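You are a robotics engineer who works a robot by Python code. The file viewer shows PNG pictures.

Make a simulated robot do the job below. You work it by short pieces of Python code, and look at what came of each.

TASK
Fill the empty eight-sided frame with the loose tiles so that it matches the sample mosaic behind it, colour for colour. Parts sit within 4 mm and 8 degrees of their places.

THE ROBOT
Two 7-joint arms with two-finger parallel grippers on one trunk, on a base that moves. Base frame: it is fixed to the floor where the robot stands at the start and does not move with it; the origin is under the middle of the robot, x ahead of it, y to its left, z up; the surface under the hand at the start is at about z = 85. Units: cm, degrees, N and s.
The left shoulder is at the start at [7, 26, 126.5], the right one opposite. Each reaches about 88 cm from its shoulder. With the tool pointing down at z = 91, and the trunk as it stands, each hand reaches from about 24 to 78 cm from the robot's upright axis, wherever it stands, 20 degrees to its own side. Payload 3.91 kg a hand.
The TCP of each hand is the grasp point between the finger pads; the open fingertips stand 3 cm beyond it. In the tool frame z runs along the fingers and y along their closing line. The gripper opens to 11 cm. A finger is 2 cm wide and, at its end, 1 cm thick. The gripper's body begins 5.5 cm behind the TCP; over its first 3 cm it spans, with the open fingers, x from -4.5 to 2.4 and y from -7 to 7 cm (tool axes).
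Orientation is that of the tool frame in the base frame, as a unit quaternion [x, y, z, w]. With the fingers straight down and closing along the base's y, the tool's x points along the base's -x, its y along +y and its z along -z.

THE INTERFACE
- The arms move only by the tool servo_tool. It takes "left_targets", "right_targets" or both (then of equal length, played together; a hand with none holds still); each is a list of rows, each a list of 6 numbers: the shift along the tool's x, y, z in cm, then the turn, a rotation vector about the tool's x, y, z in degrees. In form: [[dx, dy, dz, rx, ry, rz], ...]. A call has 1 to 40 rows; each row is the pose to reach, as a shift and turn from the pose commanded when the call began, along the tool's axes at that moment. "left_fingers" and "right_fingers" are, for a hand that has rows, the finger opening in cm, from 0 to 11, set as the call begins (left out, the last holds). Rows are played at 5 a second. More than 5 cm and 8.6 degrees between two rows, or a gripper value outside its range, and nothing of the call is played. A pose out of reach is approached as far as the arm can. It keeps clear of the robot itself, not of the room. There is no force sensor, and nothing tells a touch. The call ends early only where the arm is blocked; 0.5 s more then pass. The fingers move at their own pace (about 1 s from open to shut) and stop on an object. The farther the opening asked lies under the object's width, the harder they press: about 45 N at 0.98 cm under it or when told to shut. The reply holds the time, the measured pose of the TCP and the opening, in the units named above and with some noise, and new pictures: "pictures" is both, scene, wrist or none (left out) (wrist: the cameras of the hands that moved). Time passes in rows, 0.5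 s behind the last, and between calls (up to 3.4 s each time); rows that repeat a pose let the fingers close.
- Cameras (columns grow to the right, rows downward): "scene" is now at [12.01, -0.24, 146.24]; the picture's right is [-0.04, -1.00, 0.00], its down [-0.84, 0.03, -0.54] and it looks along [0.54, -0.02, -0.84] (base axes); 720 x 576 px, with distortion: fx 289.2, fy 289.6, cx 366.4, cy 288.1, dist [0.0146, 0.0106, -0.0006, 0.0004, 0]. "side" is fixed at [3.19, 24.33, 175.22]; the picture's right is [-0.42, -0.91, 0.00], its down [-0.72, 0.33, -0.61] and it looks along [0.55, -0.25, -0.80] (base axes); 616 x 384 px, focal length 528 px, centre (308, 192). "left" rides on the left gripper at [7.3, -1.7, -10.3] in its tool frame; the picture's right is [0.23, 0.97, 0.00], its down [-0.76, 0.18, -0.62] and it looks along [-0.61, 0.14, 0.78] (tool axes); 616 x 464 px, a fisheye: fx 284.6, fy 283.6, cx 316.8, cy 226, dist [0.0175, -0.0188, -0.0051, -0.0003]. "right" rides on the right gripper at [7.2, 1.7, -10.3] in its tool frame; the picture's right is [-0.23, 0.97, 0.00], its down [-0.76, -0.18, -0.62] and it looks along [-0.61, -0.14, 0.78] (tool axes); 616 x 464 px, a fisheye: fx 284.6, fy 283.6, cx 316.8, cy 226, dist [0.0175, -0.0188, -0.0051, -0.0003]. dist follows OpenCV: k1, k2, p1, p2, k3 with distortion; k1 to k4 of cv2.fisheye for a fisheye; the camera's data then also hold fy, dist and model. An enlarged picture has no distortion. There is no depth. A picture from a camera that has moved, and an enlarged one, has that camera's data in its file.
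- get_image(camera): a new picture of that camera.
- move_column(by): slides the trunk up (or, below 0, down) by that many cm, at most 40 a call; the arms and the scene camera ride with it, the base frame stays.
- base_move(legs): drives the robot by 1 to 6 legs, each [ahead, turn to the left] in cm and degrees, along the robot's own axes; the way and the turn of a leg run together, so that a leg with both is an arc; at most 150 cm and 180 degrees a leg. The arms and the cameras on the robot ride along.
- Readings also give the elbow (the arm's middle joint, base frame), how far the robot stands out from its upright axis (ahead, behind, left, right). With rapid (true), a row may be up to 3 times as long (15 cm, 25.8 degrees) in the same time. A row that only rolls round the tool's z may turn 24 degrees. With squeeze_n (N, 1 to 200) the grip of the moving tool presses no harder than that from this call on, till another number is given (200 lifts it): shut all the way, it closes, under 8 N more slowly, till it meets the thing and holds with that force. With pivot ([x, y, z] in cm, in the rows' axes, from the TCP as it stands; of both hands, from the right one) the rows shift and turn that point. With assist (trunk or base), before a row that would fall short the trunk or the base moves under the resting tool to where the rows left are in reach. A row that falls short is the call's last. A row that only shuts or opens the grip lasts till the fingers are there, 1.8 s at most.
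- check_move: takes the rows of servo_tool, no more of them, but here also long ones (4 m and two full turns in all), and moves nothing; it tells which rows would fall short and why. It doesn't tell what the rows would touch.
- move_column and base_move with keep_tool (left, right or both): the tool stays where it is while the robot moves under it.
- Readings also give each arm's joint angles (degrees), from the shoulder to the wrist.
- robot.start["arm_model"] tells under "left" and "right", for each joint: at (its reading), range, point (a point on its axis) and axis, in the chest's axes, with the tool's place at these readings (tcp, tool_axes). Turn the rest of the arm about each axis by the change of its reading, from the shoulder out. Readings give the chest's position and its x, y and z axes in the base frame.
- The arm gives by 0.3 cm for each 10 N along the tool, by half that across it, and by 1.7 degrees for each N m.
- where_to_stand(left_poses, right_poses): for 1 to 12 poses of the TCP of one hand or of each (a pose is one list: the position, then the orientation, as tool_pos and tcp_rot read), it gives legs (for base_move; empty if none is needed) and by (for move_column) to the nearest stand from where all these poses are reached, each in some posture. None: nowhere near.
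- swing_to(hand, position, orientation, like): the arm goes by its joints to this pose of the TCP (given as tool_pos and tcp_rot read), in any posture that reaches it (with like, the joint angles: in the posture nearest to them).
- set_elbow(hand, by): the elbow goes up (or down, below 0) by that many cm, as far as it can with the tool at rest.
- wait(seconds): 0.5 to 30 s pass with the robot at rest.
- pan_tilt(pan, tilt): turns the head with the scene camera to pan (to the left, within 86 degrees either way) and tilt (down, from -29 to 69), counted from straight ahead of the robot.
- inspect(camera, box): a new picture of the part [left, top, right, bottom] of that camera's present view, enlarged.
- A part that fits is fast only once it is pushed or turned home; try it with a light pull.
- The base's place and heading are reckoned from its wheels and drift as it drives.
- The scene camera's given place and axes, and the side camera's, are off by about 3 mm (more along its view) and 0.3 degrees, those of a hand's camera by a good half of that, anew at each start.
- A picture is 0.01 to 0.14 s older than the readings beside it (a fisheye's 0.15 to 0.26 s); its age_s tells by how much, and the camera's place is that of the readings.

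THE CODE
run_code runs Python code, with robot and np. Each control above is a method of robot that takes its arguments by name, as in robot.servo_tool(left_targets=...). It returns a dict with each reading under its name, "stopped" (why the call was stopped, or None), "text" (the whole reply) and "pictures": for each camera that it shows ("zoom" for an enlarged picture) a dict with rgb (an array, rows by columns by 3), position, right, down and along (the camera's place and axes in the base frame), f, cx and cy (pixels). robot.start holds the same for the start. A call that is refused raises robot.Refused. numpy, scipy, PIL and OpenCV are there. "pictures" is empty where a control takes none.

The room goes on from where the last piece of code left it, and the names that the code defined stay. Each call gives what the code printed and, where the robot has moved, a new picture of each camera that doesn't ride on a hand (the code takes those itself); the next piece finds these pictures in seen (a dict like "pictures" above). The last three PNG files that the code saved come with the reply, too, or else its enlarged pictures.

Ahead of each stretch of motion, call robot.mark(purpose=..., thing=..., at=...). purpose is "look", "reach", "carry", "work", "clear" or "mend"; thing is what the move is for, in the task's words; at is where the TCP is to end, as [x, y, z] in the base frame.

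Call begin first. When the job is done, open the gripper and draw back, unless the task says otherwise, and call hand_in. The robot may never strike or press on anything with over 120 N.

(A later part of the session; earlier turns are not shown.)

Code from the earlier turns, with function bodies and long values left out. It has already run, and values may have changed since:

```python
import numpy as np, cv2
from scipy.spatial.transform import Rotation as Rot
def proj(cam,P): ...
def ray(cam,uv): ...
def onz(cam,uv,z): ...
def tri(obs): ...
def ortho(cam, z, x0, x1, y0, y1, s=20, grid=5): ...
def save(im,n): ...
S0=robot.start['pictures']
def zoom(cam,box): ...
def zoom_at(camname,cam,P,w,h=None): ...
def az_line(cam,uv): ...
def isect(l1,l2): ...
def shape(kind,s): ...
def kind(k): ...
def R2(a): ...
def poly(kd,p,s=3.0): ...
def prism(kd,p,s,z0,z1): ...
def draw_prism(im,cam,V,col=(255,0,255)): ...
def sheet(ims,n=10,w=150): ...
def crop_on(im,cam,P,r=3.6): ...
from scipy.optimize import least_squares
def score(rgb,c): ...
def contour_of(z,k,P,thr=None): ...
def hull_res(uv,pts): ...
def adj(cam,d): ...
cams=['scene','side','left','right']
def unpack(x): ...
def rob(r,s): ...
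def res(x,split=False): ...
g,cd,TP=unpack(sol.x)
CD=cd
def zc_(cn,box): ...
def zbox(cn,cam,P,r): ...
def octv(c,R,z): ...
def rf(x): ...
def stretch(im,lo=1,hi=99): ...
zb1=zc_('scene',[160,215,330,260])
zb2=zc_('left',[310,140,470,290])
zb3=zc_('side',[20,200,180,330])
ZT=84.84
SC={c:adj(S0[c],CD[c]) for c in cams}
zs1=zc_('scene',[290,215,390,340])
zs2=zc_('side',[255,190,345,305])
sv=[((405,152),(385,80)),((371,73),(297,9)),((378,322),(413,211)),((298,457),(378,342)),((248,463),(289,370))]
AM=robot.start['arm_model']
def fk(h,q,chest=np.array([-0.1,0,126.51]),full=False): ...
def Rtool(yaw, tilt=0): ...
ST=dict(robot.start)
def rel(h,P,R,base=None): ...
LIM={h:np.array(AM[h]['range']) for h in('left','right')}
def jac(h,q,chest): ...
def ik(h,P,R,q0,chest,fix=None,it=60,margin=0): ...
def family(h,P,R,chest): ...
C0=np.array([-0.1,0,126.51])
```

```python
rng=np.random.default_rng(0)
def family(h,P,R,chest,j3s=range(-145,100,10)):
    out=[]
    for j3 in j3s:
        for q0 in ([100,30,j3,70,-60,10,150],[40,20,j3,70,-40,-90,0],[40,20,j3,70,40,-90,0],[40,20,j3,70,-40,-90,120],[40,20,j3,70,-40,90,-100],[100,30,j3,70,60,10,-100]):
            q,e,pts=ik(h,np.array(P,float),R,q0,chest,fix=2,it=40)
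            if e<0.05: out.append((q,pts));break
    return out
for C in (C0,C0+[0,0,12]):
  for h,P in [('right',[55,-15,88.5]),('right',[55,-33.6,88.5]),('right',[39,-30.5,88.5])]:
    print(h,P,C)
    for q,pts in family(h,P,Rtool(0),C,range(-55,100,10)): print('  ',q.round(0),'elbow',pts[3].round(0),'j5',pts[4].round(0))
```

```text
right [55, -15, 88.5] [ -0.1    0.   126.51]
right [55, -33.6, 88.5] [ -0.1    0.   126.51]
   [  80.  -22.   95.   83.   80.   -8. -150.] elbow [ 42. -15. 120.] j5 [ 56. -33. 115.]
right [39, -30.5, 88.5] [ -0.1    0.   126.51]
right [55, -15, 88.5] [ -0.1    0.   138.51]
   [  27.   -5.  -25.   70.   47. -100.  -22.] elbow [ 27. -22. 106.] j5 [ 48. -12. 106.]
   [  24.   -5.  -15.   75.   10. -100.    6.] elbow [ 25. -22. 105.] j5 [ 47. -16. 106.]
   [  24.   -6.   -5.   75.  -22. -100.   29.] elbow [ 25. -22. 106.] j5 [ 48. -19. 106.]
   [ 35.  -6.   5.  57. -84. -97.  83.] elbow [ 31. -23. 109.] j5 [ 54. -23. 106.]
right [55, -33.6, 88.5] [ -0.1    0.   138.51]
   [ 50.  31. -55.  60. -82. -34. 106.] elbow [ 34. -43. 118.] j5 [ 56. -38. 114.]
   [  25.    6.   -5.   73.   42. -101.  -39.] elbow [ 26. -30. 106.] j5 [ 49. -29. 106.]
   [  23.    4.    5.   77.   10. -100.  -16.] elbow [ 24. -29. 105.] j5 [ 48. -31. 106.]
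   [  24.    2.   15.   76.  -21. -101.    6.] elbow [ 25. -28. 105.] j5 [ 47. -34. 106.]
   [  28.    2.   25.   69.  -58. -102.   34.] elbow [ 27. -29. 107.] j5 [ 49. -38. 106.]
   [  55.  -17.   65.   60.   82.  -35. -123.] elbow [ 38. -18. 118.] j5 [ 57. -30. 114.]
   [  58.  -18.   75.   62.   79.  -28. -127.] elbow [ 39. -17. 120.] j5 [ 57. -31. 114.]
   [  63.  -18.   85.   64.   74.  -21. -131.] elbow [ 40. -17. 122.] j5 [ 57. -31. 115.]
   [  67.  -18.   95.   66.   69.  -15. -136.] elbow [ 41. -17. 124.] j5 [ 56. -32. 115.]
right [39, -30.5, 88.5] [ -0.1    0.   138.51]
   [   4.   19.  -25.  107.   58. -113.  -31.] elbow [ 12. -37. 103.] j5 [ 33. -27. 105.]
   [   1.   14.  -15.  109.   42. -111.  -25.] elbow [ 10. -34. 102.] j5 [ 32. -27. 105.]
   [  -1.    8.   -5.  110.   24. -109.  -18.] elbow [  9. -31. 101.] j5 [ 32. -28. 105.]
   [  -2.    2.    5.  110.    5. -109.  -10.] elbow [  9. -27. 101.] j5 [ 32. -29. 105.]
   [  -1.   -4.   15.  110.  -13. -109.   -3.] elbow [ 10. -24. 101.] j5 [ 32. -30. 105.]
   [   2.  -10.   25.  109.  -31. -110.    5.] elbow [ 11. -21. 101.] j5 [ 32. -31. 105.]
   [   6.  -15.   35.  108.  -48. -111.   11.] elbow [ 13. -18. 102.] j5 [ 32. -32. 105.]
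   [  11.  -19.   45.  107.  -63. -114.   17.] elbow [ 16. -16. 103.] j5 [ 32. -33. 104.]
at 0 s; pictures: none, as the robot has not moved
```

```python
# --- sample rectified, seen from its front, ring up
cS=np.array([48.05,6.95,96.24]); upS=np.array([48.1,1.9,102.9])-cS
pA=tri([(zs1,(371,73)),(zs2,(297,9))])[0]; pB=tri([(zs1,(378,322)),(zs2,(413,211))])[0]; pC=tri([(zs1,(248,463)),(zs2,(289,370))])[0]
n=np.cross(pB-pA,pC-pA); n/=np.linalg.norm(n); n*=np.sign(n[1]); u=np.array([0,0,1.])-n[2]*n; u/=np.linalg.norm(u); r_=np.cross(u,n)
print('normal',n.round(2),'up',u.round(2),'right',r_.round(2))
gg=(np.arange(480)-240)/20; A,B=np.meshgrid(gg,-gg); PP=cS+A[...,None]*r_+B[...,None]*u
ims=[]
for cam in (zs2,SC['left']):
    uv=proj(cam,PP).astype(np.float32); ims.append(cv2.remap(cam['rgb'],uv[...,0],uv[...,1],cv2.INTER_CUBIC))
TP['W1']=np.array([67.29,37.52,87.0])
def slots(F):
    S={}
    for k in range(8):
        a=45*k+F[2]; e=lambda t:np.array([np.cos(np.radians(t)),np.sin(np.radians(t))])
        S['o%d'%k]=(np.r_[F[:2]+6.6913*e(a),a+90],'TR'[k%2])
        S['q%d'%k]=(np.r_[F[:2]+5.1213*e(a+22.5),a+22.5+45],'BG'[k%2])
        S['s%d'%k]=(np.r_[F[:2]+2.7716*e(a),a],'YW'[k%2])
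    return S
COL={'T':(30,140,150),'R':(160,40,50),'B':(40,50,130),'G':(30,110,60),'Y':(200,150,10),'W':(210,210,210)}
im=np.zeros((480,480,3),np.uint8)
for k,(p,c) in slots(np.array([0,0,0.])).items():
    q=poly(kind(c),p,2.9); cv2.fillPoly(im,[np.c_[240-20*q[:,1],240-20*q[:,0]].astype(np.int32)],COL[c]); cv2.putText(im,k,(int(232-20*p[1]),int(244-20*p[0])),0,.4,(0,0,0),1)
cv2.circle(im,(240,45),14,(220,170,0),4)
save(np.hstack(ims+[im]),'sample')
C1=C0+[0,0,12]
for nm,P,y in [('R3',[38.96,-19.8,97],-29.7),('R3',[38.96,-19.8,88.6],-29.7),('T3',[40.5,-7.85,88.6],6),('T4',[63,-31,88.6],-15),('B4',[39,-30.5,88.6],-29),('o0',[62.1,-15.4,90],66),('o3',[50.7,-10.5,90],21)]:
    print(nm,P)
    for q,pts in family('right',P,Rtool(y),C1,range(-45,36,10)): print('  ',q.round(0),'elbow',pts[3].round(0),'j5',pts[4].round(0))
```

```text
normal [-0.05  0.85  0.52] up [ 0.03 -0.52  0.86] right [-1.   -0.06  0.  ]
R3 [38.96, -19.8, 97]
R3 [38.96, -19.8, 88.6]
   [  10.   17.  -45.  107.   59. -113.   18.] elbow [ 16. -35. 103.] j5 [ 32. -18. 105.]
   [   6.   13.  -35.  108.   43. -111.   23.] elbow [ 13. -33. 102.] j5 [ 32. -19. 105.]
   [   2.    8.  -25.  109.   26. -109.   30.] elbow [ 11. -30. 101.] j5 [ 32. -20. 105.]
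   [  -1.    3.  -15.  110.    7. -109.   38.] elbow [ 10. -27. 101.] j5 [ 32. -21. 105.]
   [  -2.   -3.   -5.  110.  -11. -109.   45.] elbow [  9. -23. 101.] j5 [ 32. -22. 105.]
   [  -1.  -10.    5.  109.  -30. -110.   53.] elbow [  9. -20. 101.] j5 [ 32. -23. 105.]
   [   1.  -16.   15.  108.  -47. -111.   60.] elbow [ 10. -17. 102.] j5 [ 33. -23. 105.]
   [   4.  -21.   25.  107.  -63. -114.   65.] elbow [ 12. -14. 103.] j5 [ 33. -24. 104.]
T3 [40.5, -7.85, 88.6]
   [  12.    3.  -45.   99.   35. -109.    5.] elbow [ 17. -26. 102.] j5 [ 33.  -9. 105.]
   [   8.   -1.  -35.  100.   14. -108.   15.] elbow [ 15. -24. 101.] j5 [ 34. -11. 105.]
   [   6.   -5.  -25.  100.   -7. -107.   26.] elbow [ 13. -22. 101.] j5 [ 34. -12. 105.]
   [   4.  -10.  -15.   99.  -28. -108.   37.] elbow [ 13. -19. 102.] j5 [ 35. -13. 105.]
   [   5.  -16.   -5.   98.  -48. -110.   47.] elbow [ 13. -16. 103.] j5 [ 36. -14. 105.]
   [   6.  -21.    5.   95.  -67. -114.   56.] elbow [ 14. -13. 104.] j5 [ 37. -14. 105.]
T4 [63, -31, 88.6]
   [ 60.  15. -45.  21. -69. -41.  91.] elbow [ 40. -34. 122.] j5 [ 62. -36. 113.]
   [ 57.  15. -35.  24. -68. -50.  87.] elbow [ 39. -34. 120.] j5 [ 61. -37. 113.]
   [ 54.  15. -25.  27. -67. -59.  82.] elbow [ 38. -35. 119.] j5 [ 60. -37. 112.]
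   [ 51.  14. -15.  31. -64. -67.  76.] elbow [ 37. -34. 117.] j5 [ 60. -37. 111.]
   [ 47.  12.  -5.  36. -59. -76.  67.] elbow [ 36. -34. 115.] j5 [ 58. -37. 109.]
   [ 41.   8.   5.  45. -43. -86.  49.] elbow [ 34. -32. 112.] j5 [ 57. -35. 108.]
   [ 49.  -5.  15.  34.  61. -73. -51.] elbow [ 37. -23. 116.] j5 [ 60. -24. 110.]
   [ 53.  -6.  25.  29.  65. -64. -59.] elbow [ 39. -23. 118.] j5 [ 61. -24. 111.]
   [ 56.  -7.  35.  25.  67. -55. -64.] elbow [ 40. -23. 120.] j5 [ 62. -25. 112.]
B4 [39, -30.5, 88.6]
   [   4.   19.  -25.  108.   58. -113.   -2.] elbow [ 12. -37. 103.] j5 [ 33. -27. 105.]
   [   1.   14.  -15.  109.   42. -111.    5.] elbow [ 10. -34. 102.] j5 [ 32. -27. 105.]
   [  -1.    8.   -5.  110.   24. -109.   12.] elbow [  9. -31. 101.] j5 [ 32. -28. 105.]
   [  -2.    2.    5.  110.    5. -109.   19.] elbow [  9. -27. 101.] j5 [ 32. -29. 105.]
   [  -0.   -4.   15.  110.  -13. -109.   26.] elbow [ 10. -24. 101.] j5 [ 32. -30. 105.]
   [   2.  -10.   25.  109.  -31. -110.   34.] elbow [ 11. -21. 101.] j5 [ 32. -31. 105.]
   [   6.  -15.   35.  108.  -48. -111.   40.] elbow [ 13. -18. 102.] j5 [ 32. -32. 105.]
o0 [62.1, -15.4, 90]
   [ 59.   3. -45.  27. -73. -49.  27.] elbow [ 40. -26. 121.] j5 [ 62. -21. 114.]
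   [ 56.   3. -35.  29. -72. -58.  22.] elbow [ 40. -26. 120.] j5 [ 62. -22. 113.]
   [ 53.   2. -25.  32. -69. -68.  16.] elbow [ 39. -26. 118.] j5 [ 61. -23. 112.]
   [ 49.   0. -15.  37. -65. -77.   8.] elbow [ 37. -25. 116.] j5 [ 60. -23. 111.]
   [ 43.  -3.  -5.  46. -51. -88. -10.] elbow [ 35. -24. 113.] j5 [ 58. -22. 109.]
   [  48.  -18.    5.   34.   67.  -73. -122.] elbow [ 36. -15. 117.] j5 [ 58.  -9. 111.]
   [  51.  -20.   15.   31.   70.  -65. -129.] elbow [ 37. -14. 118.] j5 [ 59.  -9. 112.]
   [  54.  -21.   25.   28.   72.  -56. -134.] elbow [ 38. -14. 120.] j5 [ 60.  -9. 113.]
   [  57.  -21.   35.   27.   73.  -48. -138.] elbow [ 38. -14. 121.] j5 [ 60. -10. 114.]
o3 [50.7, -10.5, 90]
   [  28.   -1.  -45.   76.   68. -110.  -46.] elbow [ 27. -23. 106.] j5 [ 44.  -7. 106.]
   [  23.   -2.  -35.   82.   43. -107.  -29.] elbow [ 24. -23. 105.] j5 [ 43.  -9. 107.]
   [  20.   -5.  -25.   85.   17. -105.  -12.] elbow [ 22. -22. 104.] j5 [ 43. -12. 107.]
   [  19.   -8.  -15.   85.   -9. -105.    4.] elbow [ 22. -20. 104.] j5 [ 44. -14. 107.]
   [  19.  -11.   -5.   83.  -34. -106.   20.] elbow [ 22. -18. 105.] j5 [ 45. -15. 107.]
   [  22.  -15.    5.   79.  -58. -108.   36.] elbow [ 23. -17. 106.] j5 [ 47. -17. 107.]
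   [  25.  -18.   15.   73.  -79. -113.   50.] elbow [ 25. -15. 107.] j5 [ 48. -17. 106.]
at 0 s; pictures: sample.png
```

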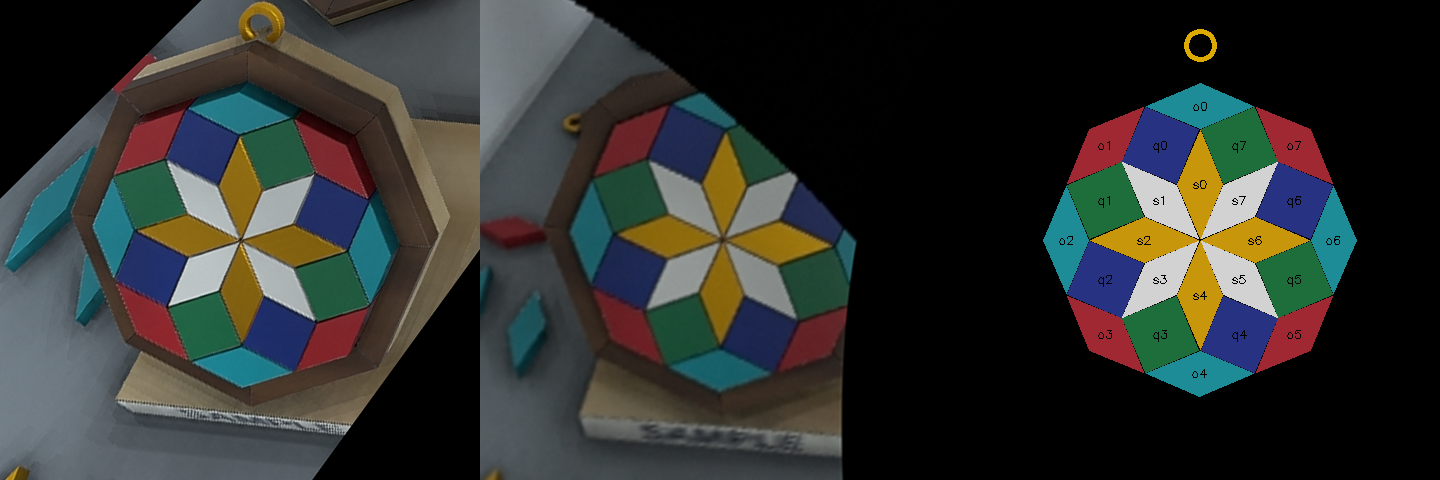

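```python
def ik5(h,P,R,chest,j5=0):
    best=None
    for q0 in ([20,0,0,80,j5,-100,0],[40,0,0,45,j5,-90,0]):
        q,e,pts=ik(h,np.array(P,float),R,q0,chest,fix=4,it=80)
        if best is None or e<best[1]: best=(q,e,pts)
    return best
for dz in (13,15):
  C1=C0+[0,0,dz]; print(dz)
  for nm,P,y in [('R3',[38.96,-19.8,94],-29.7),('T3',[40.5,-7.85,94],6),('T4',[63,-31,88.6],-15),('R4',[55,-33.7,88.6],7),('B4',[39,-30.5,94],-29),('o0',[62.1,-15.4,89.5],66),('o7',[60,-20,89.5],21),('R2',[65.5,-2.2,88.6],20)]:
    q,e,pts=ik5('right',P,Rtool(y),C1); print('  ',nm,q.round(0),round(e,2),'elbow',pts[3].round(0),'j5',pts[4].round(0))
C1=C0+[0,0,15]
qs=np.array(ST['right_joint angles'])
q1,e,_=ik5('right',[43,-19,98],Rtool(-29.7),C1); print(q1.round(),e)
for t in np.linspace(0,1,11):
    q=qs+(q1-qs)*t; P,Rt,pts,axs=fk('right',q,C1,True); print(round(t,1),'elbow',pts[3].round(0),'j5',pts[4].round(0),'j6',pts[5].round(0),'tip',(P+3*Rt[:,2]).round(0),'cam',(P+Rt@[7.2,1.7,-10.3]).round(0))
rs=[robot.get_image(camera='right') for _ in range(4)]
for r in rs: print(r['text'][:400]); print(r['pictures']['right']['position'],r['pictures']['right']['along'])
```

```text
13
   R3 [   0.   -0.  -11.  116.    0. -115.   41.] 0.59 elbow [ 10. -25. 102.] j5 [ 32. -21. 109.]
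   T3 [   8.   -4.  -28.  106.    0. -115.   22.] 0.07 elbow [ 15. -22. 103.] j5 [ 34. -11. 110.]
   T4 [ 37.   3.   4.  51.   0. -89.  10.] 0.0 elbow [ 32. -28. 111.] j5 [ 55. -30. 108.]
   R4 [ 23.   4.   8.  76.   0. -99. -16.] 0.0 elbow [ 24. -29. 106.] j5 [ 47. -32. 106.]
   B4 [  -0.   -0.    8.  117.    0. -115.   21.] 0.6 elbow [ 10. -26. 102.] j5 [ 32. -29. 109.]
   o0 [ 36.  -7.  -9.  54.   0. -91. -55.] 0.0 elbow [ 32. -21. 111.] j5 [ 54. -17. 108.]
   o7 [ 31.  -3.  -6.  64.   0. -95. -15.] 0.0 elbow [ 29. -24. 109.] j5 [ 52. -21. 108.]
   R2 [ 52. -18. -14.  20.   0. -73.   2.] 1.7 elbow [ 39. -13. 124.] j5 [ 57.  -5. 111.]
15
   R3 [  -0.    0.  -11.  113.    0. -113.   41.] 0.0 elbow [ 10. -25. 104.] j5 [ 32. -21. 110.]
   T3 [   7.   -4.  -28.  104.    0. -112.   22.] 0.0 elbow [ 14. -22. 104.] j5 [ 34. -11. 110.]
   T4 [ 38.   3.   4.  46.   0. -84.  10.] 0.0 elbow [ 33. -28. 114.] j5 [ 55. -30. 108.]
   R4 [ 23.   4.   8.  72.   0. -95. -16.] 0.0 elbow [ 24. -29. 108.] j5 [ 47. -32. 107.]
   B4 [  -1.   -0.    8.  114.    0. -113.   21.] 0.0 elbow [ 10. -26. 104.] j5 [ 32. -30. 110.]
   o0 [ 37.  -7.  -9.  49.   0. -87. -55.] 0.0 elbow [ 32. -21. 113.] j5 [ 54. -17. 109.]
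   o7 [ 31.  -3.  -6.  60.   0. -91. -15.] 0.0 elbow [ 29. -24. 111.] j5 [ 52. -21. 108.]
   R2 [ 49. -18. -14.  22.   0. -72.   2.] 2.46 elbow [ 38. -13. 124.] j5 [ 56.  -5. 112.]
[   6.   -1.  -11.  112.    0. -115.   41.] 1.4069616325548864
0.0 elbow [ 42. -30. 156.] j5 [ 55. -11. 155.] j6 [ 58. -13. 148.] tip [ 58. -13. 126.] cam [ 51. -11. 140.]
0.1 elbow [ 44. -29. 150.] j5 [ 54.  -9. 150.] j6 [ 57.  -8. 142.] tip [ 59.  -4. 121.] cam [ 50.  -7. 133.]
0.2 elbow [ 45. -29. 144.] j5 [ 53.  -7. 145.] j6 [ 54.  -4. 138.] tip [ 58.   5. 118.] cam [ 49.  -2. 128.]
0.3 elbow [ 45. -28. 137.] j5 [ 52.  -6. 141.] j6 [ 52.  -1. 135.] tip [ 58.  13. 119.] cam [ 48.   3. 125.]
0.4 elbow [ 43. -27. 130.] j5 [ 50.  -6. 137.] j6 [ 50.   1. 133.] tip [ 59.  17. 121.] cam [ 48.   6. 123.]
0.5 elbow [ 41. -27. 124.] j5 [ 49.  -7. 133.] j6 [ 48.   1. 132.] tip [ 61.  16. 122.] cam [ 48.   7. 123.]
0.6 elbow [ 37. -26. 118.] j5 [ 48.  -8. 129.] j6 [ 48.  -1. 130.] tip [ 64.  12. 121.] cam [ 49.   6. 121.]
0.7 elbow [ 32. -26. 113.] j5 [ 46. -11. 125.] j6 [ 47.  -4. 128.] tip [ 64.   4. 117.] cam [ 50.   2. 119.]
0.8 elbow [ 27. -25. 109.] j5 [ 43. -14. 121.] j6 [ 47.  -8. 125.] tip [ 62.  -5. 109.] cam [ 48.  -3. 115.]
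0.9 elbow [ 21. -25. 106.] j5 [ 40. -17. 117.] j6 [ 45. -13. 121.] tip [ 55. -13. 101.] cam [ 44.  -9. 111.]
1.0 elbow [ 14. -25. 104.] j5 [ 35. -20. 112.] j6 [ 42. -19. 116.] tip [ 43. -19.  94.] cam [ 37. -14. 107.]
taken
[ 50.86 -10.76 124.84] [ 0.607  -0.1431 -0.7817]
taken
[ 50.86 -10.76 124.84] [ 0.607  -0.1431 -0.7817]
taken
[ 50.86 -10.76 124.84] [ 0.607  -0.1431 -0.7817]
taken
[ 50.86 -10.76 124.84] [ 0.607  -0.1431 -0.7817]
at 0 s; pictures: none, as the robot has not moved
```

```python
def toolpose(h,S=None):
    S=S or ST; return np.array(S[h+'_tool_pos']),Rot.from_quat(S[h+'_tcp_rot'])
def cam_in_tool(h,cam,S=None):
    p,R=toolpose(h,S); Ri=R.inv(); c=dict(cam); c['position']=Ri.apply(cam['position']-p)
    for a in('right','down','along'): c[a]=Ri.apply(cam[a])
    return c
FT={}
for h in('right','left'):
    ct=cam_in_tool(h,S0[h]); print(h,ct['position'].round(2),ct['right'].round(4),ct['down'].round(4),ct['along'].round(4))
    ims=[]
    for sg in(-1,1):
        uv=proj(ct,np.array([0,5.9*sg,1.5])); z=zoom(h,[uv[0]-40,uv[1]-40,uv[0]+40,uv[1]+40]); zt=cam_in_tool(h,z); FT[h,sg]=zt
        im=np.clip(z['rgb']*1.6,0,255).astype(np.uint8)
        for x in(-1,1):
            for y in(5.5,6.5):
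                for zz in(3,2,1,0):
                    p=proj(zt,np.array([x,y*sg,zz])); cv2.circle(im,tuple(p.round().astype(int)),2,(255,0,0) if y==5.5 else (255,255,0),-1)
        ims.append(im)
    save(np.hstack(ims),'ft_'+h)
```

```text
right [  7.38   1.87 -10.55] [-0.2283  0.9736  0.001 ] [-0.7613 -0.1778 -0.6237] [-0.607  -0.1431  0.7817]
left [  7.3   -1.67 -10.21] [0.2295 0.9733 0.0018] [-0.7622  0.1808 -0.6215] [-0.6053  0.1412  0.7833]
at 0 s; pictures: ft_right.png, ft_left.png
```

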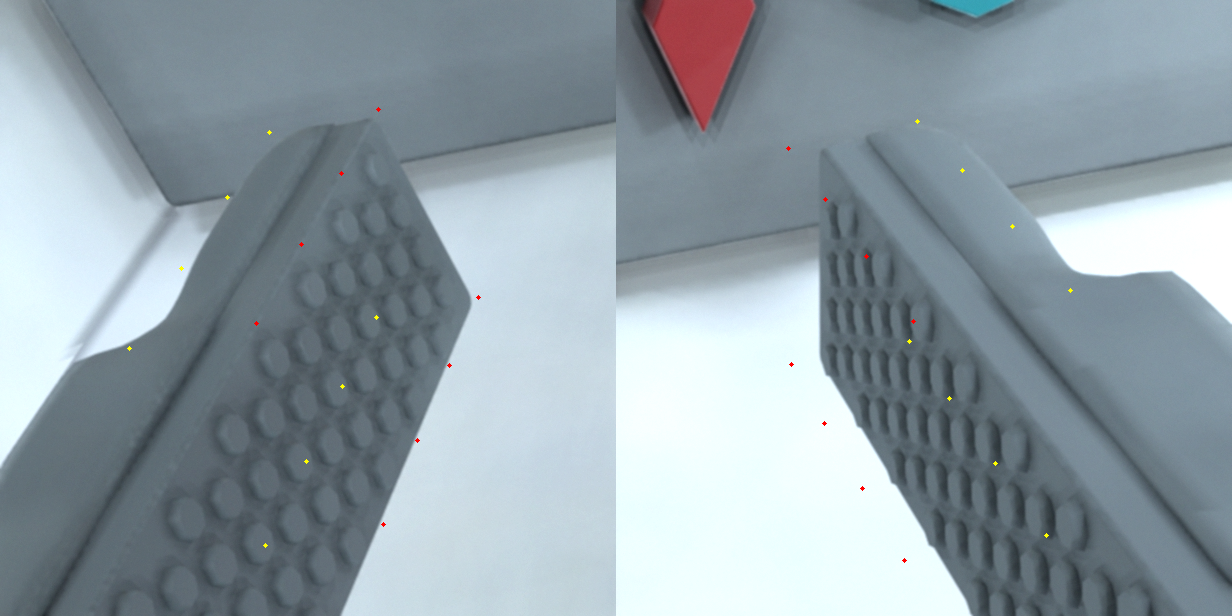

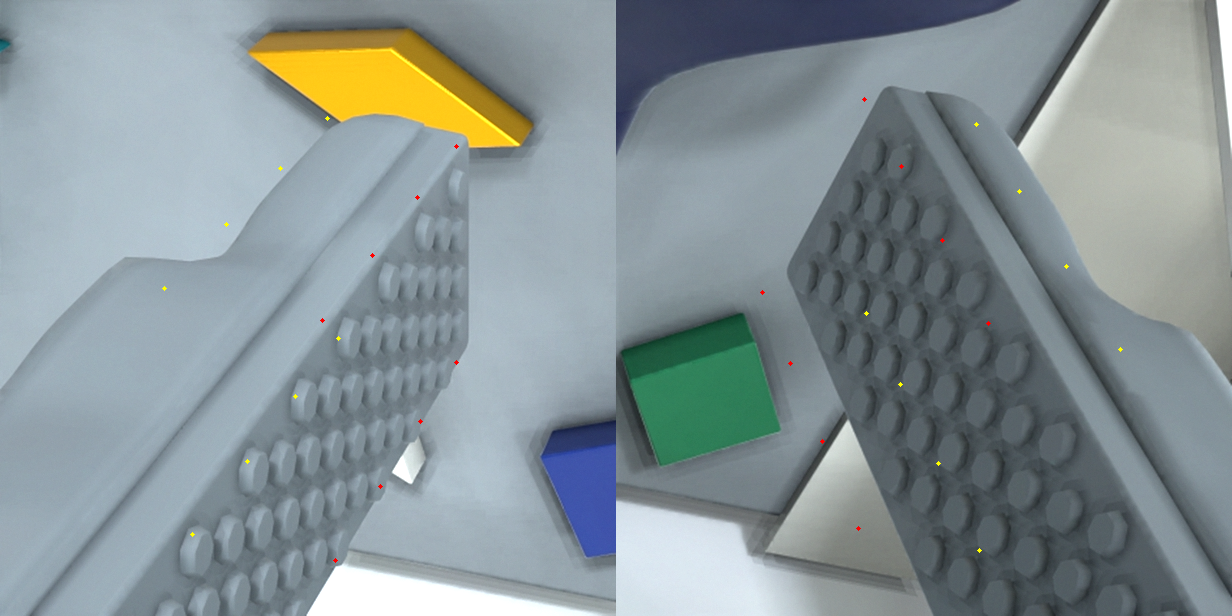

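```python
PC={'right':{-1:[(373,119),(472,300)],1:[(205,150),(205,360)]},'left':{-1:[(468,136),(468,345)],1:[(271,85),(171,271)]}}
MOUNT={}
for h in PC:
    def rr(x):
        o=[]
        for sg in(-1,1):
            c=dict(FT[h,sg]); c['position']=x[:3]
            o.append((proj(c,np.array([[x[3],5.53*sg,3],[-x[3],5.53*sg,3]]))-PC[h][sg]).ravel())
        return np.concatenate(o)
    s=least_squares(rr,[7.2,1.7 if h=='right' else -1.7,-10.3,1]); print(h,s.x.round(3),s.fun.round(1))
    c=FT[h,1]; MOUNT[h]=(s.x[:3].copy(),Rot.from_matrix(np.c_[c['right'],c['down'],c['along']]))
def wallx(y): return 72.9+(y+41.3)*0.0175
def wally(x): return -41.3+(72.9-x)*0.0175
def hand_pts(P,R,h,op=4):
    cy=1.7 if h=='right' else -1.7; L=[]
    for x in(-1,1):
        for sg in(-1,1): L+=[[x,sg*op/2,3],[x,sg*(op/2+1),3],[x,sg*(op/2+1.5),0],[x,sg*(op/2+1.5),-5.5]]
    for x in(-2.7,0,2.7):
        for y in(-5.9,-3,0,3,5.9): L+=[[x,y,-5.5],[x,y,-10.5]]
    L+=[[-4.5,y,z] for y in(-3,0,3) for z in(-5.5,-8.5)]
    L+=[[7.3+a,cy+b,-10.3+c] for a in(-1,2.8) for b in(-1.8,1.8) for c in(-3,1)]
    L+=[[5.2*np.cos(a),5.2*np.sin(a),z] for a in np.arange(0,6.28,.524) for z in(-14,-19,-23)]
    return P+R.apply(np.array(L,float))
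nS,uS,rS=n.copy(),u.copy(),r_.copy()
def box_d(Q,lo,hi): return np.linalg.norm(np.maximum(np.maximum(np.array(lo)-Q,Q-np.array(hi)),0),axis=1)
def room_clear(Q):
    d={}
    d['back']=(wallx(Q[:,1])-Q[:,0]).min(); d['right']=(Q[:,1]-wally(Q[:,0])).min()
    e=Q-cS; a=e@nS; rad=np.hypot(e@uS,e@rS)
    d['sample']=min(np.hypot(np.maximum(np.maximum(a-0,-2.2-a),0),np.maximum(rad-9.6,0)).min(),(np.linalg.norm(Q-[48,0.9,104.4],axis=1)-1.3).min(),box_d(Q,[40.5,-1,84],[56,11.3,86.4]).min(),box_d(Q,[47.5,0,84],[49.5,8,96]).min())
    d['flask']=min(box_d(Q,[36,30,84],[57,48,87.5]).min(),box_d(Q,[38,32.5,84],[58.5,45,91]).min(),box_d(Q,[58,36.4,86],[64.2,40,90.3]).min())
    d['card']=box_d(Q,[54,49.3,84],[75,90,112]).min()
    return {k:round(float(v),1) for k,v in d.items()}
from scipy.interpolate import PchipInterpolator
CMD={'left':(np.array([51.35,28.55,109.12]),Rtool(0)),'right':(np.array([58.1,-12.6,114.45]),Rtool(0))}
def upd(r):
    global ST
    for k,v in r.items():
        if k not in('pictures','text'): ST[k]=v
    if r.get('stopped'): print('STOPPED',r['stopped'])
    return r
def show(h):
    p,R=toolpose(h); pc,Rc=CMD[h]
    print('t',ST['t'],h,p,'err',(p-pc).round(2),np.degrees((R*Rc.inv()).as_rotvec()).round(2),'open',ST[h+'_opening'],'q',ST[h+'_joint angles'],'elbow',ST[h+'_elbow'],'chest',ST['chest position'],'out',ST['stands out'])
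print(room_clear(hand_pts(np.array([38.96,-19.8,93.5]),Rtool(-29.7),'right',11)))
```

```text
right [  7.25    1.734 -10.224   0.948] [ 0.8 -0.8 -1.   0.1  0.2  0.4 -0.1  0.4]
left [  7.138  -1.79  -10.252   0.958] [ 1.2 -3.1  0.1 -3.3 -0.5  3.2 -0.8  3.3]
{'back': 28.9, 'right': 14.3, 'sample': 13.3, 'flask': 43.6, 'card': 63.7}
at 0 s; pictures: none, as the robot has not moved
```

```python
P1=np.array([39.0,-19.8,94.0]); R1=Rtool(-29.7)
q1,e,_=ik5('right',P1,R1,C0+[0,0,16]); print(q1.round(),e)
robot.mark(purpose='reach',thing='red tile',at=list(P1))
r=upd(robot.move_column(by=16)); print(r['text'])
CMD['left']=(CMD['left'][0]+[0,0,16],CMD['left'][1])
try:
    r=upd(robot.swing_to(hand='right',position=list(P1),orientation=list(R1.as_quat()),like=[float(v) for v in q1])); CMD['right']=(P1,R1); print(r['text']); show('right')
except robot.Refused as e: print('refused',e)
```

```text
[  -1.    0.  -11.  112.    0. -111.   41.] 0.0021787268545604465
t: 2.6
left_tool_pos: [51.42, 28.62, 124.94]
left_tcp_rot: [0.0, 1.0, 0.001, 0.0]
left_opening: 11.0
left_joint angles: [111.6, 38.3, -105.8, 105.3, -83.5, 15.7, 155.5]
left_elbow: [36.5, 47.04, 153.2]
right_tool_pos: [58.32, -12.52, 130.42]
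right_tcp_rot: [0.0, 1.0, 0.0, -0.001]
right_opening: 11.02
right_joint angles: [114.7, 10.8, -107.1, 77.6, -83.6, 26.3, 154.6]
right_elbow: [41.81, -29.92, 157.23]
trunk travel left (down, up): [-93.5, 0.5]
robot x, y, heading: [0.23, 0.14, 0.1]
stands out: [63.4, 28.4, 54.6, 37.8]
chest position: [0.0, 0.04, 142.42]
chest axes: [[1.0, 0.0, -0.0007], [0.0, 1.0, -0.0002], [0.0007, 0.0002, 1.0]]
head pan, tilt: [-2.0, 57.1]
STOPPED stopped (right hand): the arm was blocked; the commanded pose is now the measured one
t: 4.9
left_tool_pos: [51.43, 28.79, 125.02]
left_tcp_rot: [0.0, 1.0, 0.0, 0.0]
left_opening: 11.0
left_joint angles: [111.5, 38.3, -105.8, 105.3, -83.5, 15.7, 155.5]
left_elbow: [36.71, 47.24, 152.76]
right_tool_pos: [50.52, -0.31, 110.93]
right_tcp_rot: [-0.315, 0.916, 0.223, 0.106]
right_opening: 11.02
right_joint angles: [76.8, 19.3, -85.9, 98.9, -62.6, -8.7, 125.8]
right_elbow: [42.56, -35.65, 134.24]
trunk travel left (down, up): [-93.4, 0.6]
robot x, y, heading: [0.23, 0.14, 0.1]
stands out: [56.5, 28.4, 54.7, 41.5]
chest position: [-0.03, 0.27, 142.41]
chest axes: [[1.0, 0.0001, 0.0002], [-0.0001, 1.0, -0.0013], [-0.0002, 0.0013, 1.0]]
head pan, tilt: [-2.0, 57.1]
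stopped (right hand): the arm was blocked; the commanded pose is now the measured one
t 4.9 right [ 50.52  -0.31 110.93] err [11.52 19.49 16.93] [ 23.12 -19.59  66.18] open 11.02 q [76.8, 19.3, -85.9, 98.9, -62.6, -8.7, 125.8] elbow [42.56, -35.65, 134.24] chest [-0.03, 0.27, 142.41] out [56.5, 28.4, 54.7, 41.5]
at 5 s; pictures: scene, side
```

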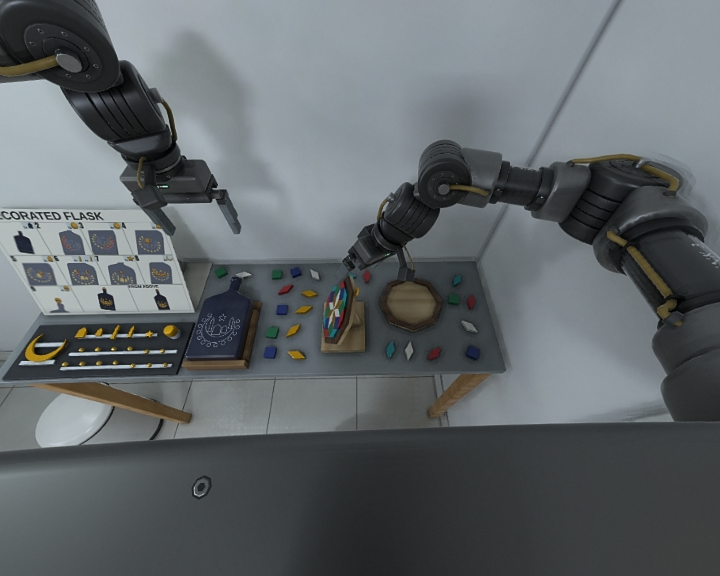

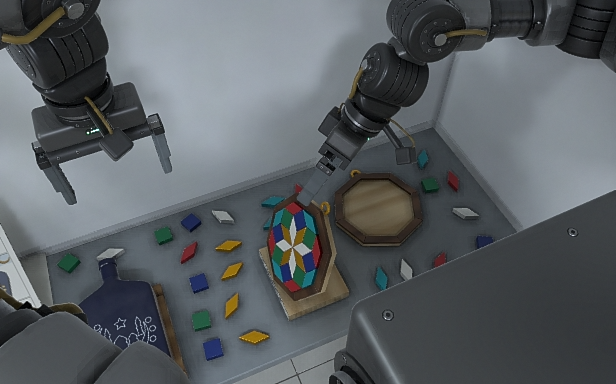

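```python
CH=np.array(ST['chest position']); qn=np.array(ST['right_joint angles'])
print(fk('right',qn,CH,True)[0],fk('right',qn,CH,True)[2][3])
def segd(P,a,b):
    d=b-a; t=np.clip((P-a)@d/max(d@d,1e-9),0,1); return np.linalg.norm(P-a-t*d)
LH=hand_pts(*toolpose('left'),'left',11)
def swing_eval(qa,qb,verbose=False,n=11):
    Pa=fk('right',qa,CH)[0]; Pb=fk('right',qb,CH)[0]; rows=[]
    for t in np.linspace(0,1,n):
        q=qa+(qb-qa)*t; P,Rt,pts,axs=fk('right',q,CH,True); Q=hand_pts(P,Rot.from_matrix(Rt),'right',11); c=room_clear(Q)
        dl=np.linalg.norm(Q[::3,None]-LH[None,::3],axis=2).min()
        rows.append([segd(P,Pa,Pb),P[2]-min(Pa[2],Pb[2]),c['sample'],c['back'],dl,pts[3][1],Q[:,2].min(),Q[:,0].min()])
        if verbose: print(round(t,1),'tcp',P.round(0),'elbow',pts[3].round(1),np.round(rows[-1],1))
    return np.array(rows)
_=swing_eval(qn,q1,True)
zq=zc_('side',[255,170,345,305]); print('sample centre px now vs before',proj(zq,cS).round(1))
im=zq['rgb'].copy()
for p in [cS,pA,pB,pC]: cv2.circle(im,tuple(proj(zq,p).round().astype(int)),3,(255,0,255),-1)
save(im,'chk')
```

```text
[ 50.44431777  -0.08070505 110.95262174] [ 42.75756053 -35.34635212 134.25532721]
0.0 tcp [ 50.  -0. 111.] elbow [ 42.8 -35.3 134.3] [  0.   17.1   5.1  17.6  19.2 -35.3 105.8  39.7]
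0.1 tcp [ 51.   5. 112.] elbow [ 41.7 -34.2 129.8] [  5.4  18.2   4.2  17.   14.4 -34.2 106.9  39.2]
0.2 tcp [ 52.   9. 114.] elbow [ 40.1 -33.  125.4] [  9.3  20.    7.4  15.6  10.6 -33.  109.   39.1]
0.3 tcp [ 54.  10. 116.] elbow [ 37.9 -31.9 121.3] [ 11.3  21.6   8.3  13.7   8.3 -31.9 110.8  39.1]
0.4 tcp [ 56.   9. 116.] elbow [ 35.1 -30.9 117.5] [ 11.5  22.3   7.8  12.    9.  -30.9 111.6  38.3]
0.5 tcp [ 58.   5. 115.] elbow [ 31.8 -29.9 114.1] [ 10.   21.4   6.9  10.9  12.7 -29.9 110.6  38. ]
0.6 tcp [ 58.   1. 113.] elbow [ 28.1 -28.9 111. ] [  7.9  18.7   6.   11.5  17.7 -28.9 107.8  38. ]
0.7 tcp [ 57.  -5. 108.] elbow [ 23.9 -27.9 108.5] [  8.1  14.4   6.   13.8  23.1 -27.9 103.5  37.5]
0.8 tcp [ 53. -11. 103.] elbow [ 19.4 -27.  106.6] [  7.8   9.3   5.   16.4  29.1 -27.   98.7  36.8]
0.9 tcp [ 47. -16.  98.] elbow [ 14.6 -26.1 105.2] [  5.1   4.2   8.4  22.   34.9 -26.1  94.2  34.5]
1.0 tcp [ 39. -20.  94.] elbow [  9.6 -25.2 104.6] [  0.   -0.   13.2  28.8  40.8 -25.2  90.9  30.2]
sample centre px now vs before [286.8 218.9]
at 5 s; pictures: chk.png
```

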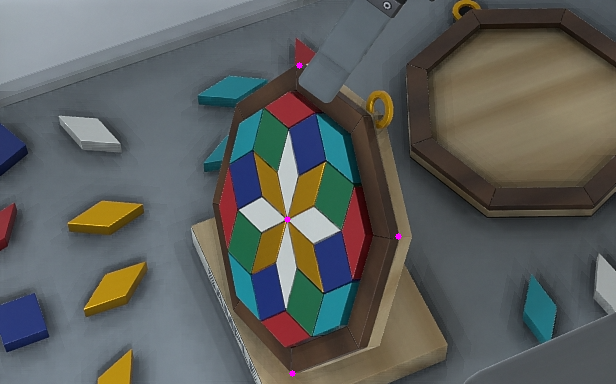

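```python
from scipy.optimize import minimize
def cost(qa):
    c=0
    for a,b in((qn,qa),(qa,q1)):
        R_=swing_eval(a,b,n=7)
        c+=(np.maximum(R_[:,0]-5,0)**2).sum()+(np.maximum(-R_[:,1]-1,0)**2).sum()+2*(np.maximum(8-R_[1:,2],0)**2).sum()+(np.maximum(8-R_[:,3],0)**2).sum()+(np.maximum(14-R_[:,4],0)**2).sum()+(np.maximum(-30-R_[1:,5],0)**2).sum()*.5
        c+=0.001*((a-b)**2).sum()
    c+=(np.maximum(LIM['right'][:,0]+8-qa,0)**2).sum()+(np.maximum(qa-LIM['right'][:,1]+8,0)**2).sum()
    return c
s=minimize(cost,(qn+q1)/2,method='BFGS',options={'maxiter':40,'eps':0.8}); qa=s.x; print(qa.round(1),s.fun)
_=swing_eval(qn,qa,True,7); print(); _=swing_eval(qa,q1,True,7)
```

```text
[ 59.3   4.1 -49.4 107.4 -76.7 -89.5  87.6] 44.55653283259852
0.0 tcp [ 50.  -0. 111.] elbow [ 42.8 -35.3 134.3] [  0.    0.    5.1  17.6  19.2 -35.3 105.8  39.7]
0.2 tcp [ 53.   2. 113.] elbow [ 42.7 -33.7 132.7] [  2.3   1.8   7.3  15.   16.7 -33.7 108.5  40.3]
0.3 tcp [ 55.   4. 115.] elbow [ 42.6 -32.2 131.1] [  3.9   4.3  10.3  12.3  14.4 -32.2 112.2  40.6]
0.5 tcp [ 57.   5. 118.] elbow [ 42.3 -30.6 129.5] [  4.5   7.5  12.2  10.1  13.  -30.6 114.7  39.3]
0.7 tcp [ 59.   5. 122.] elbow [ 41.9 -29.1 127.9] [  4.1  11.   13.1   8.5  12.9 -29.1 117.5  38.4]
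0.8 tcp [ 60.   3. 125.] elbow [ 41.3 -27.6 126.3] [  2.6  14.5  15.    7.5  14.4 -27.6 120.3  37.9]
1.0 tcp [ 61.   1. 129.] elbow [ 40.6 -26.1 124.8] [  0.   18.   17.3   7.4  15.6 -26.1 122.3  37.8]

0.0 tcp [ 61.   1. 129.] elbow [ 40.6 -26.1 124.8] [  0.   35.   17.3   7.4  15.6 -26.1 122.3  37.8]
0.2 tcp [ 61.  -1. 125.] elbow [ 37.2 -25.9 119.4] [  1.8  30.7  14.    8.2  17.1 -25.9 119.2  37.7]
0.3 tcp [ 59.  -4. 119.] elbow [ 32.9 -25.7 114.7] [  3.7  25.4  11.3   9.9  19.8 -25.7 115.5  37.8]
0.5 tcp [ 57.  -7. 113.] elbow [ 27.9 -25.6 110.7] [  5.1  19.2   9.2  13.4  23.5 -25.6 109.8  37.7]
0.7 tcp [ 53. -12. 106.] elbow [ 22.2 -25.5 107.7] [  5.3  12.5   6.2  17.2  28.2 -25.5 103.2  37.5]
0.8 tcp [ 47. -16. 100.] elbow [ 16.1 -25.3 105.6] [  3.7   5.8   8.2  22.6  33.9 -25.3  96.4  34.5]
1.0 tcp [ 39. -20.  94.] elbow [  9.6 -25.2 104.6] [  0.    0.   13.2  28.8  40.8 -25.2  90.9  30.2]
at 5 s; pictures: none, as the robot has not moved
```

```python
CH=np.array([0,0.03,142.42])
Pa,Ra=fk('right',qa,CH); Ra=Rot.from_matrix(Ra)
robot.mark(purpose='mend',thing='right elbow at the wall',at=[float(v) for v in Pa])
r=upd(robot.swing_to(hand='right',position=[float(v) for v in Pa],orientation=[float(v) for v in Ra.as_quat()],like=[float(v) for v in qa])); CMD['right']=(Pa,Ra); show('right')
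```

```text
t 7.2 right [ 61.06   0.83 128.75] err [-0.07  0.04 -0.18] [-0.03  0.27  0.05] open 11.02 q [62.2, 13.2, -69.6, 111.8, -6.0, -87.7, 37.9] elbow [40.64, -31.68, 126.1] chest [0.03, -0.06, 142.34] out [66.2, 28.4, 54.6, 38.6]
at 7 s; pictures: scene, side
```

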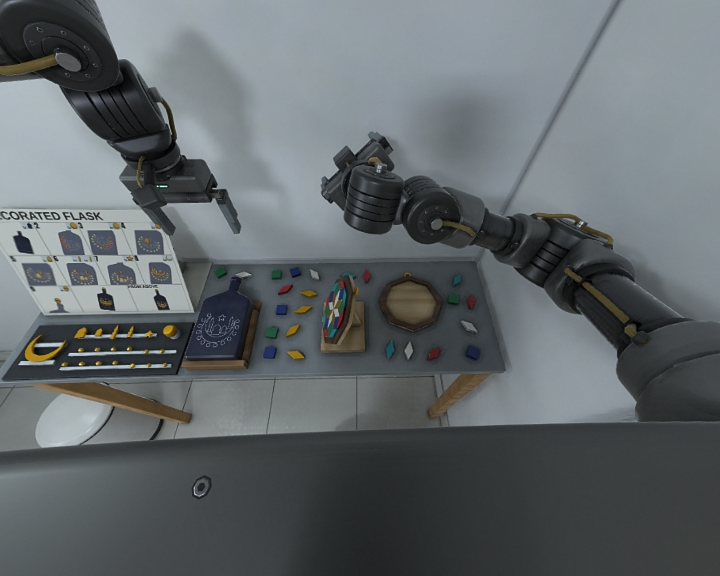

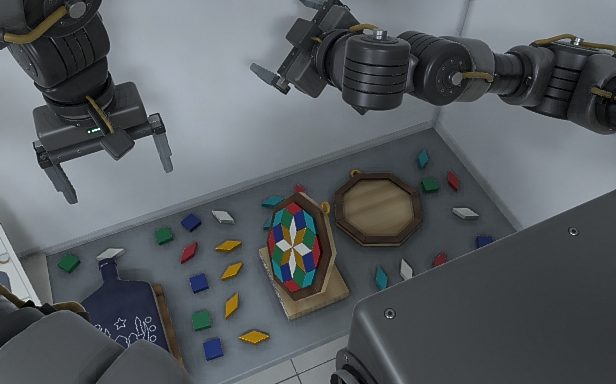

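```python
qn=np.array(ST['right_joint angles'])
for j5 in(-25,0,25):
    q_,e,_=ik5('right',P1,R1,CH,j5); print(q_.round(),round(e,2)); _=swing_eval(qn,q_,True,7)
```

```text
[  -1.   -9.    3.  112.  -25. -112.   50.] 0.0
0.0 tcp [ 61.   1. 129.] elbow [ 40.7 -31.8 125.9] [  0.   35.   17.5   7.4  15.8 -31.8 122.4  37.8]
0.2 tcp [ 60.  -0. 126.] elbow [ 37.6 -29.6 120.3] [  1.   32.1  15.6   8.2  16.7 -29.6 120.8  37.7]
0.3 tcp [ 59.  -3. 122.] elbow [ 33.5 -27.6 115.4] [  2.5  27.8  13.8   9.6  19.4 -27.6 118.1  38. ]
0.5 tcp [ 58.  -7. 116.] elbow [ 28.5 -25.6 111.2] [  4.1  22.   11.3  12.4  22.5 -25.6 112.9  38.4]
0.7 tcp [ 54. -11. 109.] elbow [ 22.7 -23.7 108. ] [  5.   14.9   6.9  16.5  27.4 -23.7 105.3  38.2]
0.8 tcp [ 48. -15. 101.] elbow [ 16.3 -21.9 105.9] [  3.9   7.2   8.3  21.7  33.6 -21.9  97.6  35.2]
1.0 tcp [ 39. -20.  94.] elbow [  9.5 -20.1 105. ] [  0.    0.   13.5  28.9  41.1 -20.1  91.   30.2]
[  -1.    0.  -11.  112.    0. -111.   41.] 0.0
0.0 tcp [ 61.   1. 129.] elbow [ 40.7 -31.8 125.9] [  0.   35.   17.5   7.4  15.8 -31.8 122.4  37.8]
0.2 tcp [ 60.  -1. 125.] elbow [ 37.5 -30.6 120.3] [  1.6  30.9  14.8   8.2  17.5 -30.6 119.9  37.7]
0.3 tcp [ 59.  -4. 120.] elbow [ 33.4 -29.5 115.4] [  3.3  25.8  12.6  10.   20.3 -29.5 116.   37.9]
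0.5 tcp [ 57.  -8. 114.] elbow [ 28.4 -28.4 111.2] [  4.6  19.7   9.4  13.4  23.6 -28.4 110.5  37.9]
0.7 tcp [ 53. -12. 107.] elbow [ 22.6 -27.4 107.9] [  4.9  13.    6.2  17.6  28.6 -27.4 103.5  37.6]
0.8 tcp [ 47. -16. 100.] elbow [ 16.3 -26.4 105.6] [  3.5   6.2   8.4  22.7  34.2 -26.4  96.6  34.4]
1.0 tcp [ 39. -20.  94.] elbow [  9.6 -25.5 104.6] [  0.    0.   13.5  28.9  41.1 -25.5  91.   30.2]
[   3.    9.  -25.  112.   25. -112.   32.] 0.0
0.0 tcp [ 61.   1. 129.] elbow [ 40.7 -31.8 125.9] [  0.   35.   17.5   7.4  15.8 -31.8 122.4  37.8]
0.2 tcp [ 61.  -2. 124.] elbow [ 37.6 -31.5 120.6] [  2.2  30.2  14.4   8.1  18.4 -31.5 119.2  37.9]
0.3 tcp [ 59.  -5. 118.] elbow [ 33.6 -31.2 115.9] [  4.1  24.4  12.   10.2  21.6 -31.2 114.6  38. ]
0.5 tcp [ 56.  -9. 112.] elbow [ 28.9 -31.  111.8] [  5.2  18.1   8.5  14.   25.2 -31.  108.8  37.8]
0.7 tcp [ 52. -13. 106.] elbow [ 23.6 -30.8 108.6] [  5.1  11.6   6.5  18.3  29.8 -30.8 102.3  37.3]
0.8 tcp [ 46. -16.  99.] elbow [ 17.7 -30.7 106.3] [  3.4   5.4   9.   23.2  34.9 -30.7  96.   34. ]
1.0 tcp [ 39. -20.  94.] elbow [ 11.5 -30.5 105. ] [  0.    0.   13.5  28.9  41.1 -30.5  91.   30.2]
at 7 s; pictures: none, as the robot has not moved
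```

```python
robot.mark(purpose='reach',thing='red tile',at=[float(v) for v in P1])
r=upd(robot.swing_to(hand='right',position=[float(v) for v in P1],orientation=[float(v) for v in R1.as_quat()],like=[float(v) for v in q1])); CMD['right']=(P1,R1); show('right')
im=robot.get_image(camera='right')['pictures']['right']; save(im['rgb'],'h'); print({k:v for k,v in im.items() if k!='rgb'})
```

```text
t 10.1 right [ 38.95 -19.74  93.98] err [-0.05  0.06 -0.02] [-0.03 -0.11  0.04] open 11.02 q [-0.6, 0.6, -11.6, 112.4, 1.1, -111.5, 40.3] elbow [9.63, -25.75, 104.49] chest [0.03, -0.07, 142.33] out [56.6, 28.4, 54.6, 32.3]
{'position': array([ 33.56, -14.66, 104.32]), 'right': array([0.6798, 0.7334, 0.0013]), 'down': array([ 0.5722, -0.5313,  0.6248]), 'along': array([ 0.4589, -0.4239, -0.7808]), 'f': 284.6, 'cx': 316.8, 'cy': 226.0, 'fy': 283.6, 'dist': array([ 0.0175, -0.0188, -0.0051, -0.0003]), 'model': 'fisheye', 'age_s': 0.175}
at 10 s; pictures: scene, side, h.png
```

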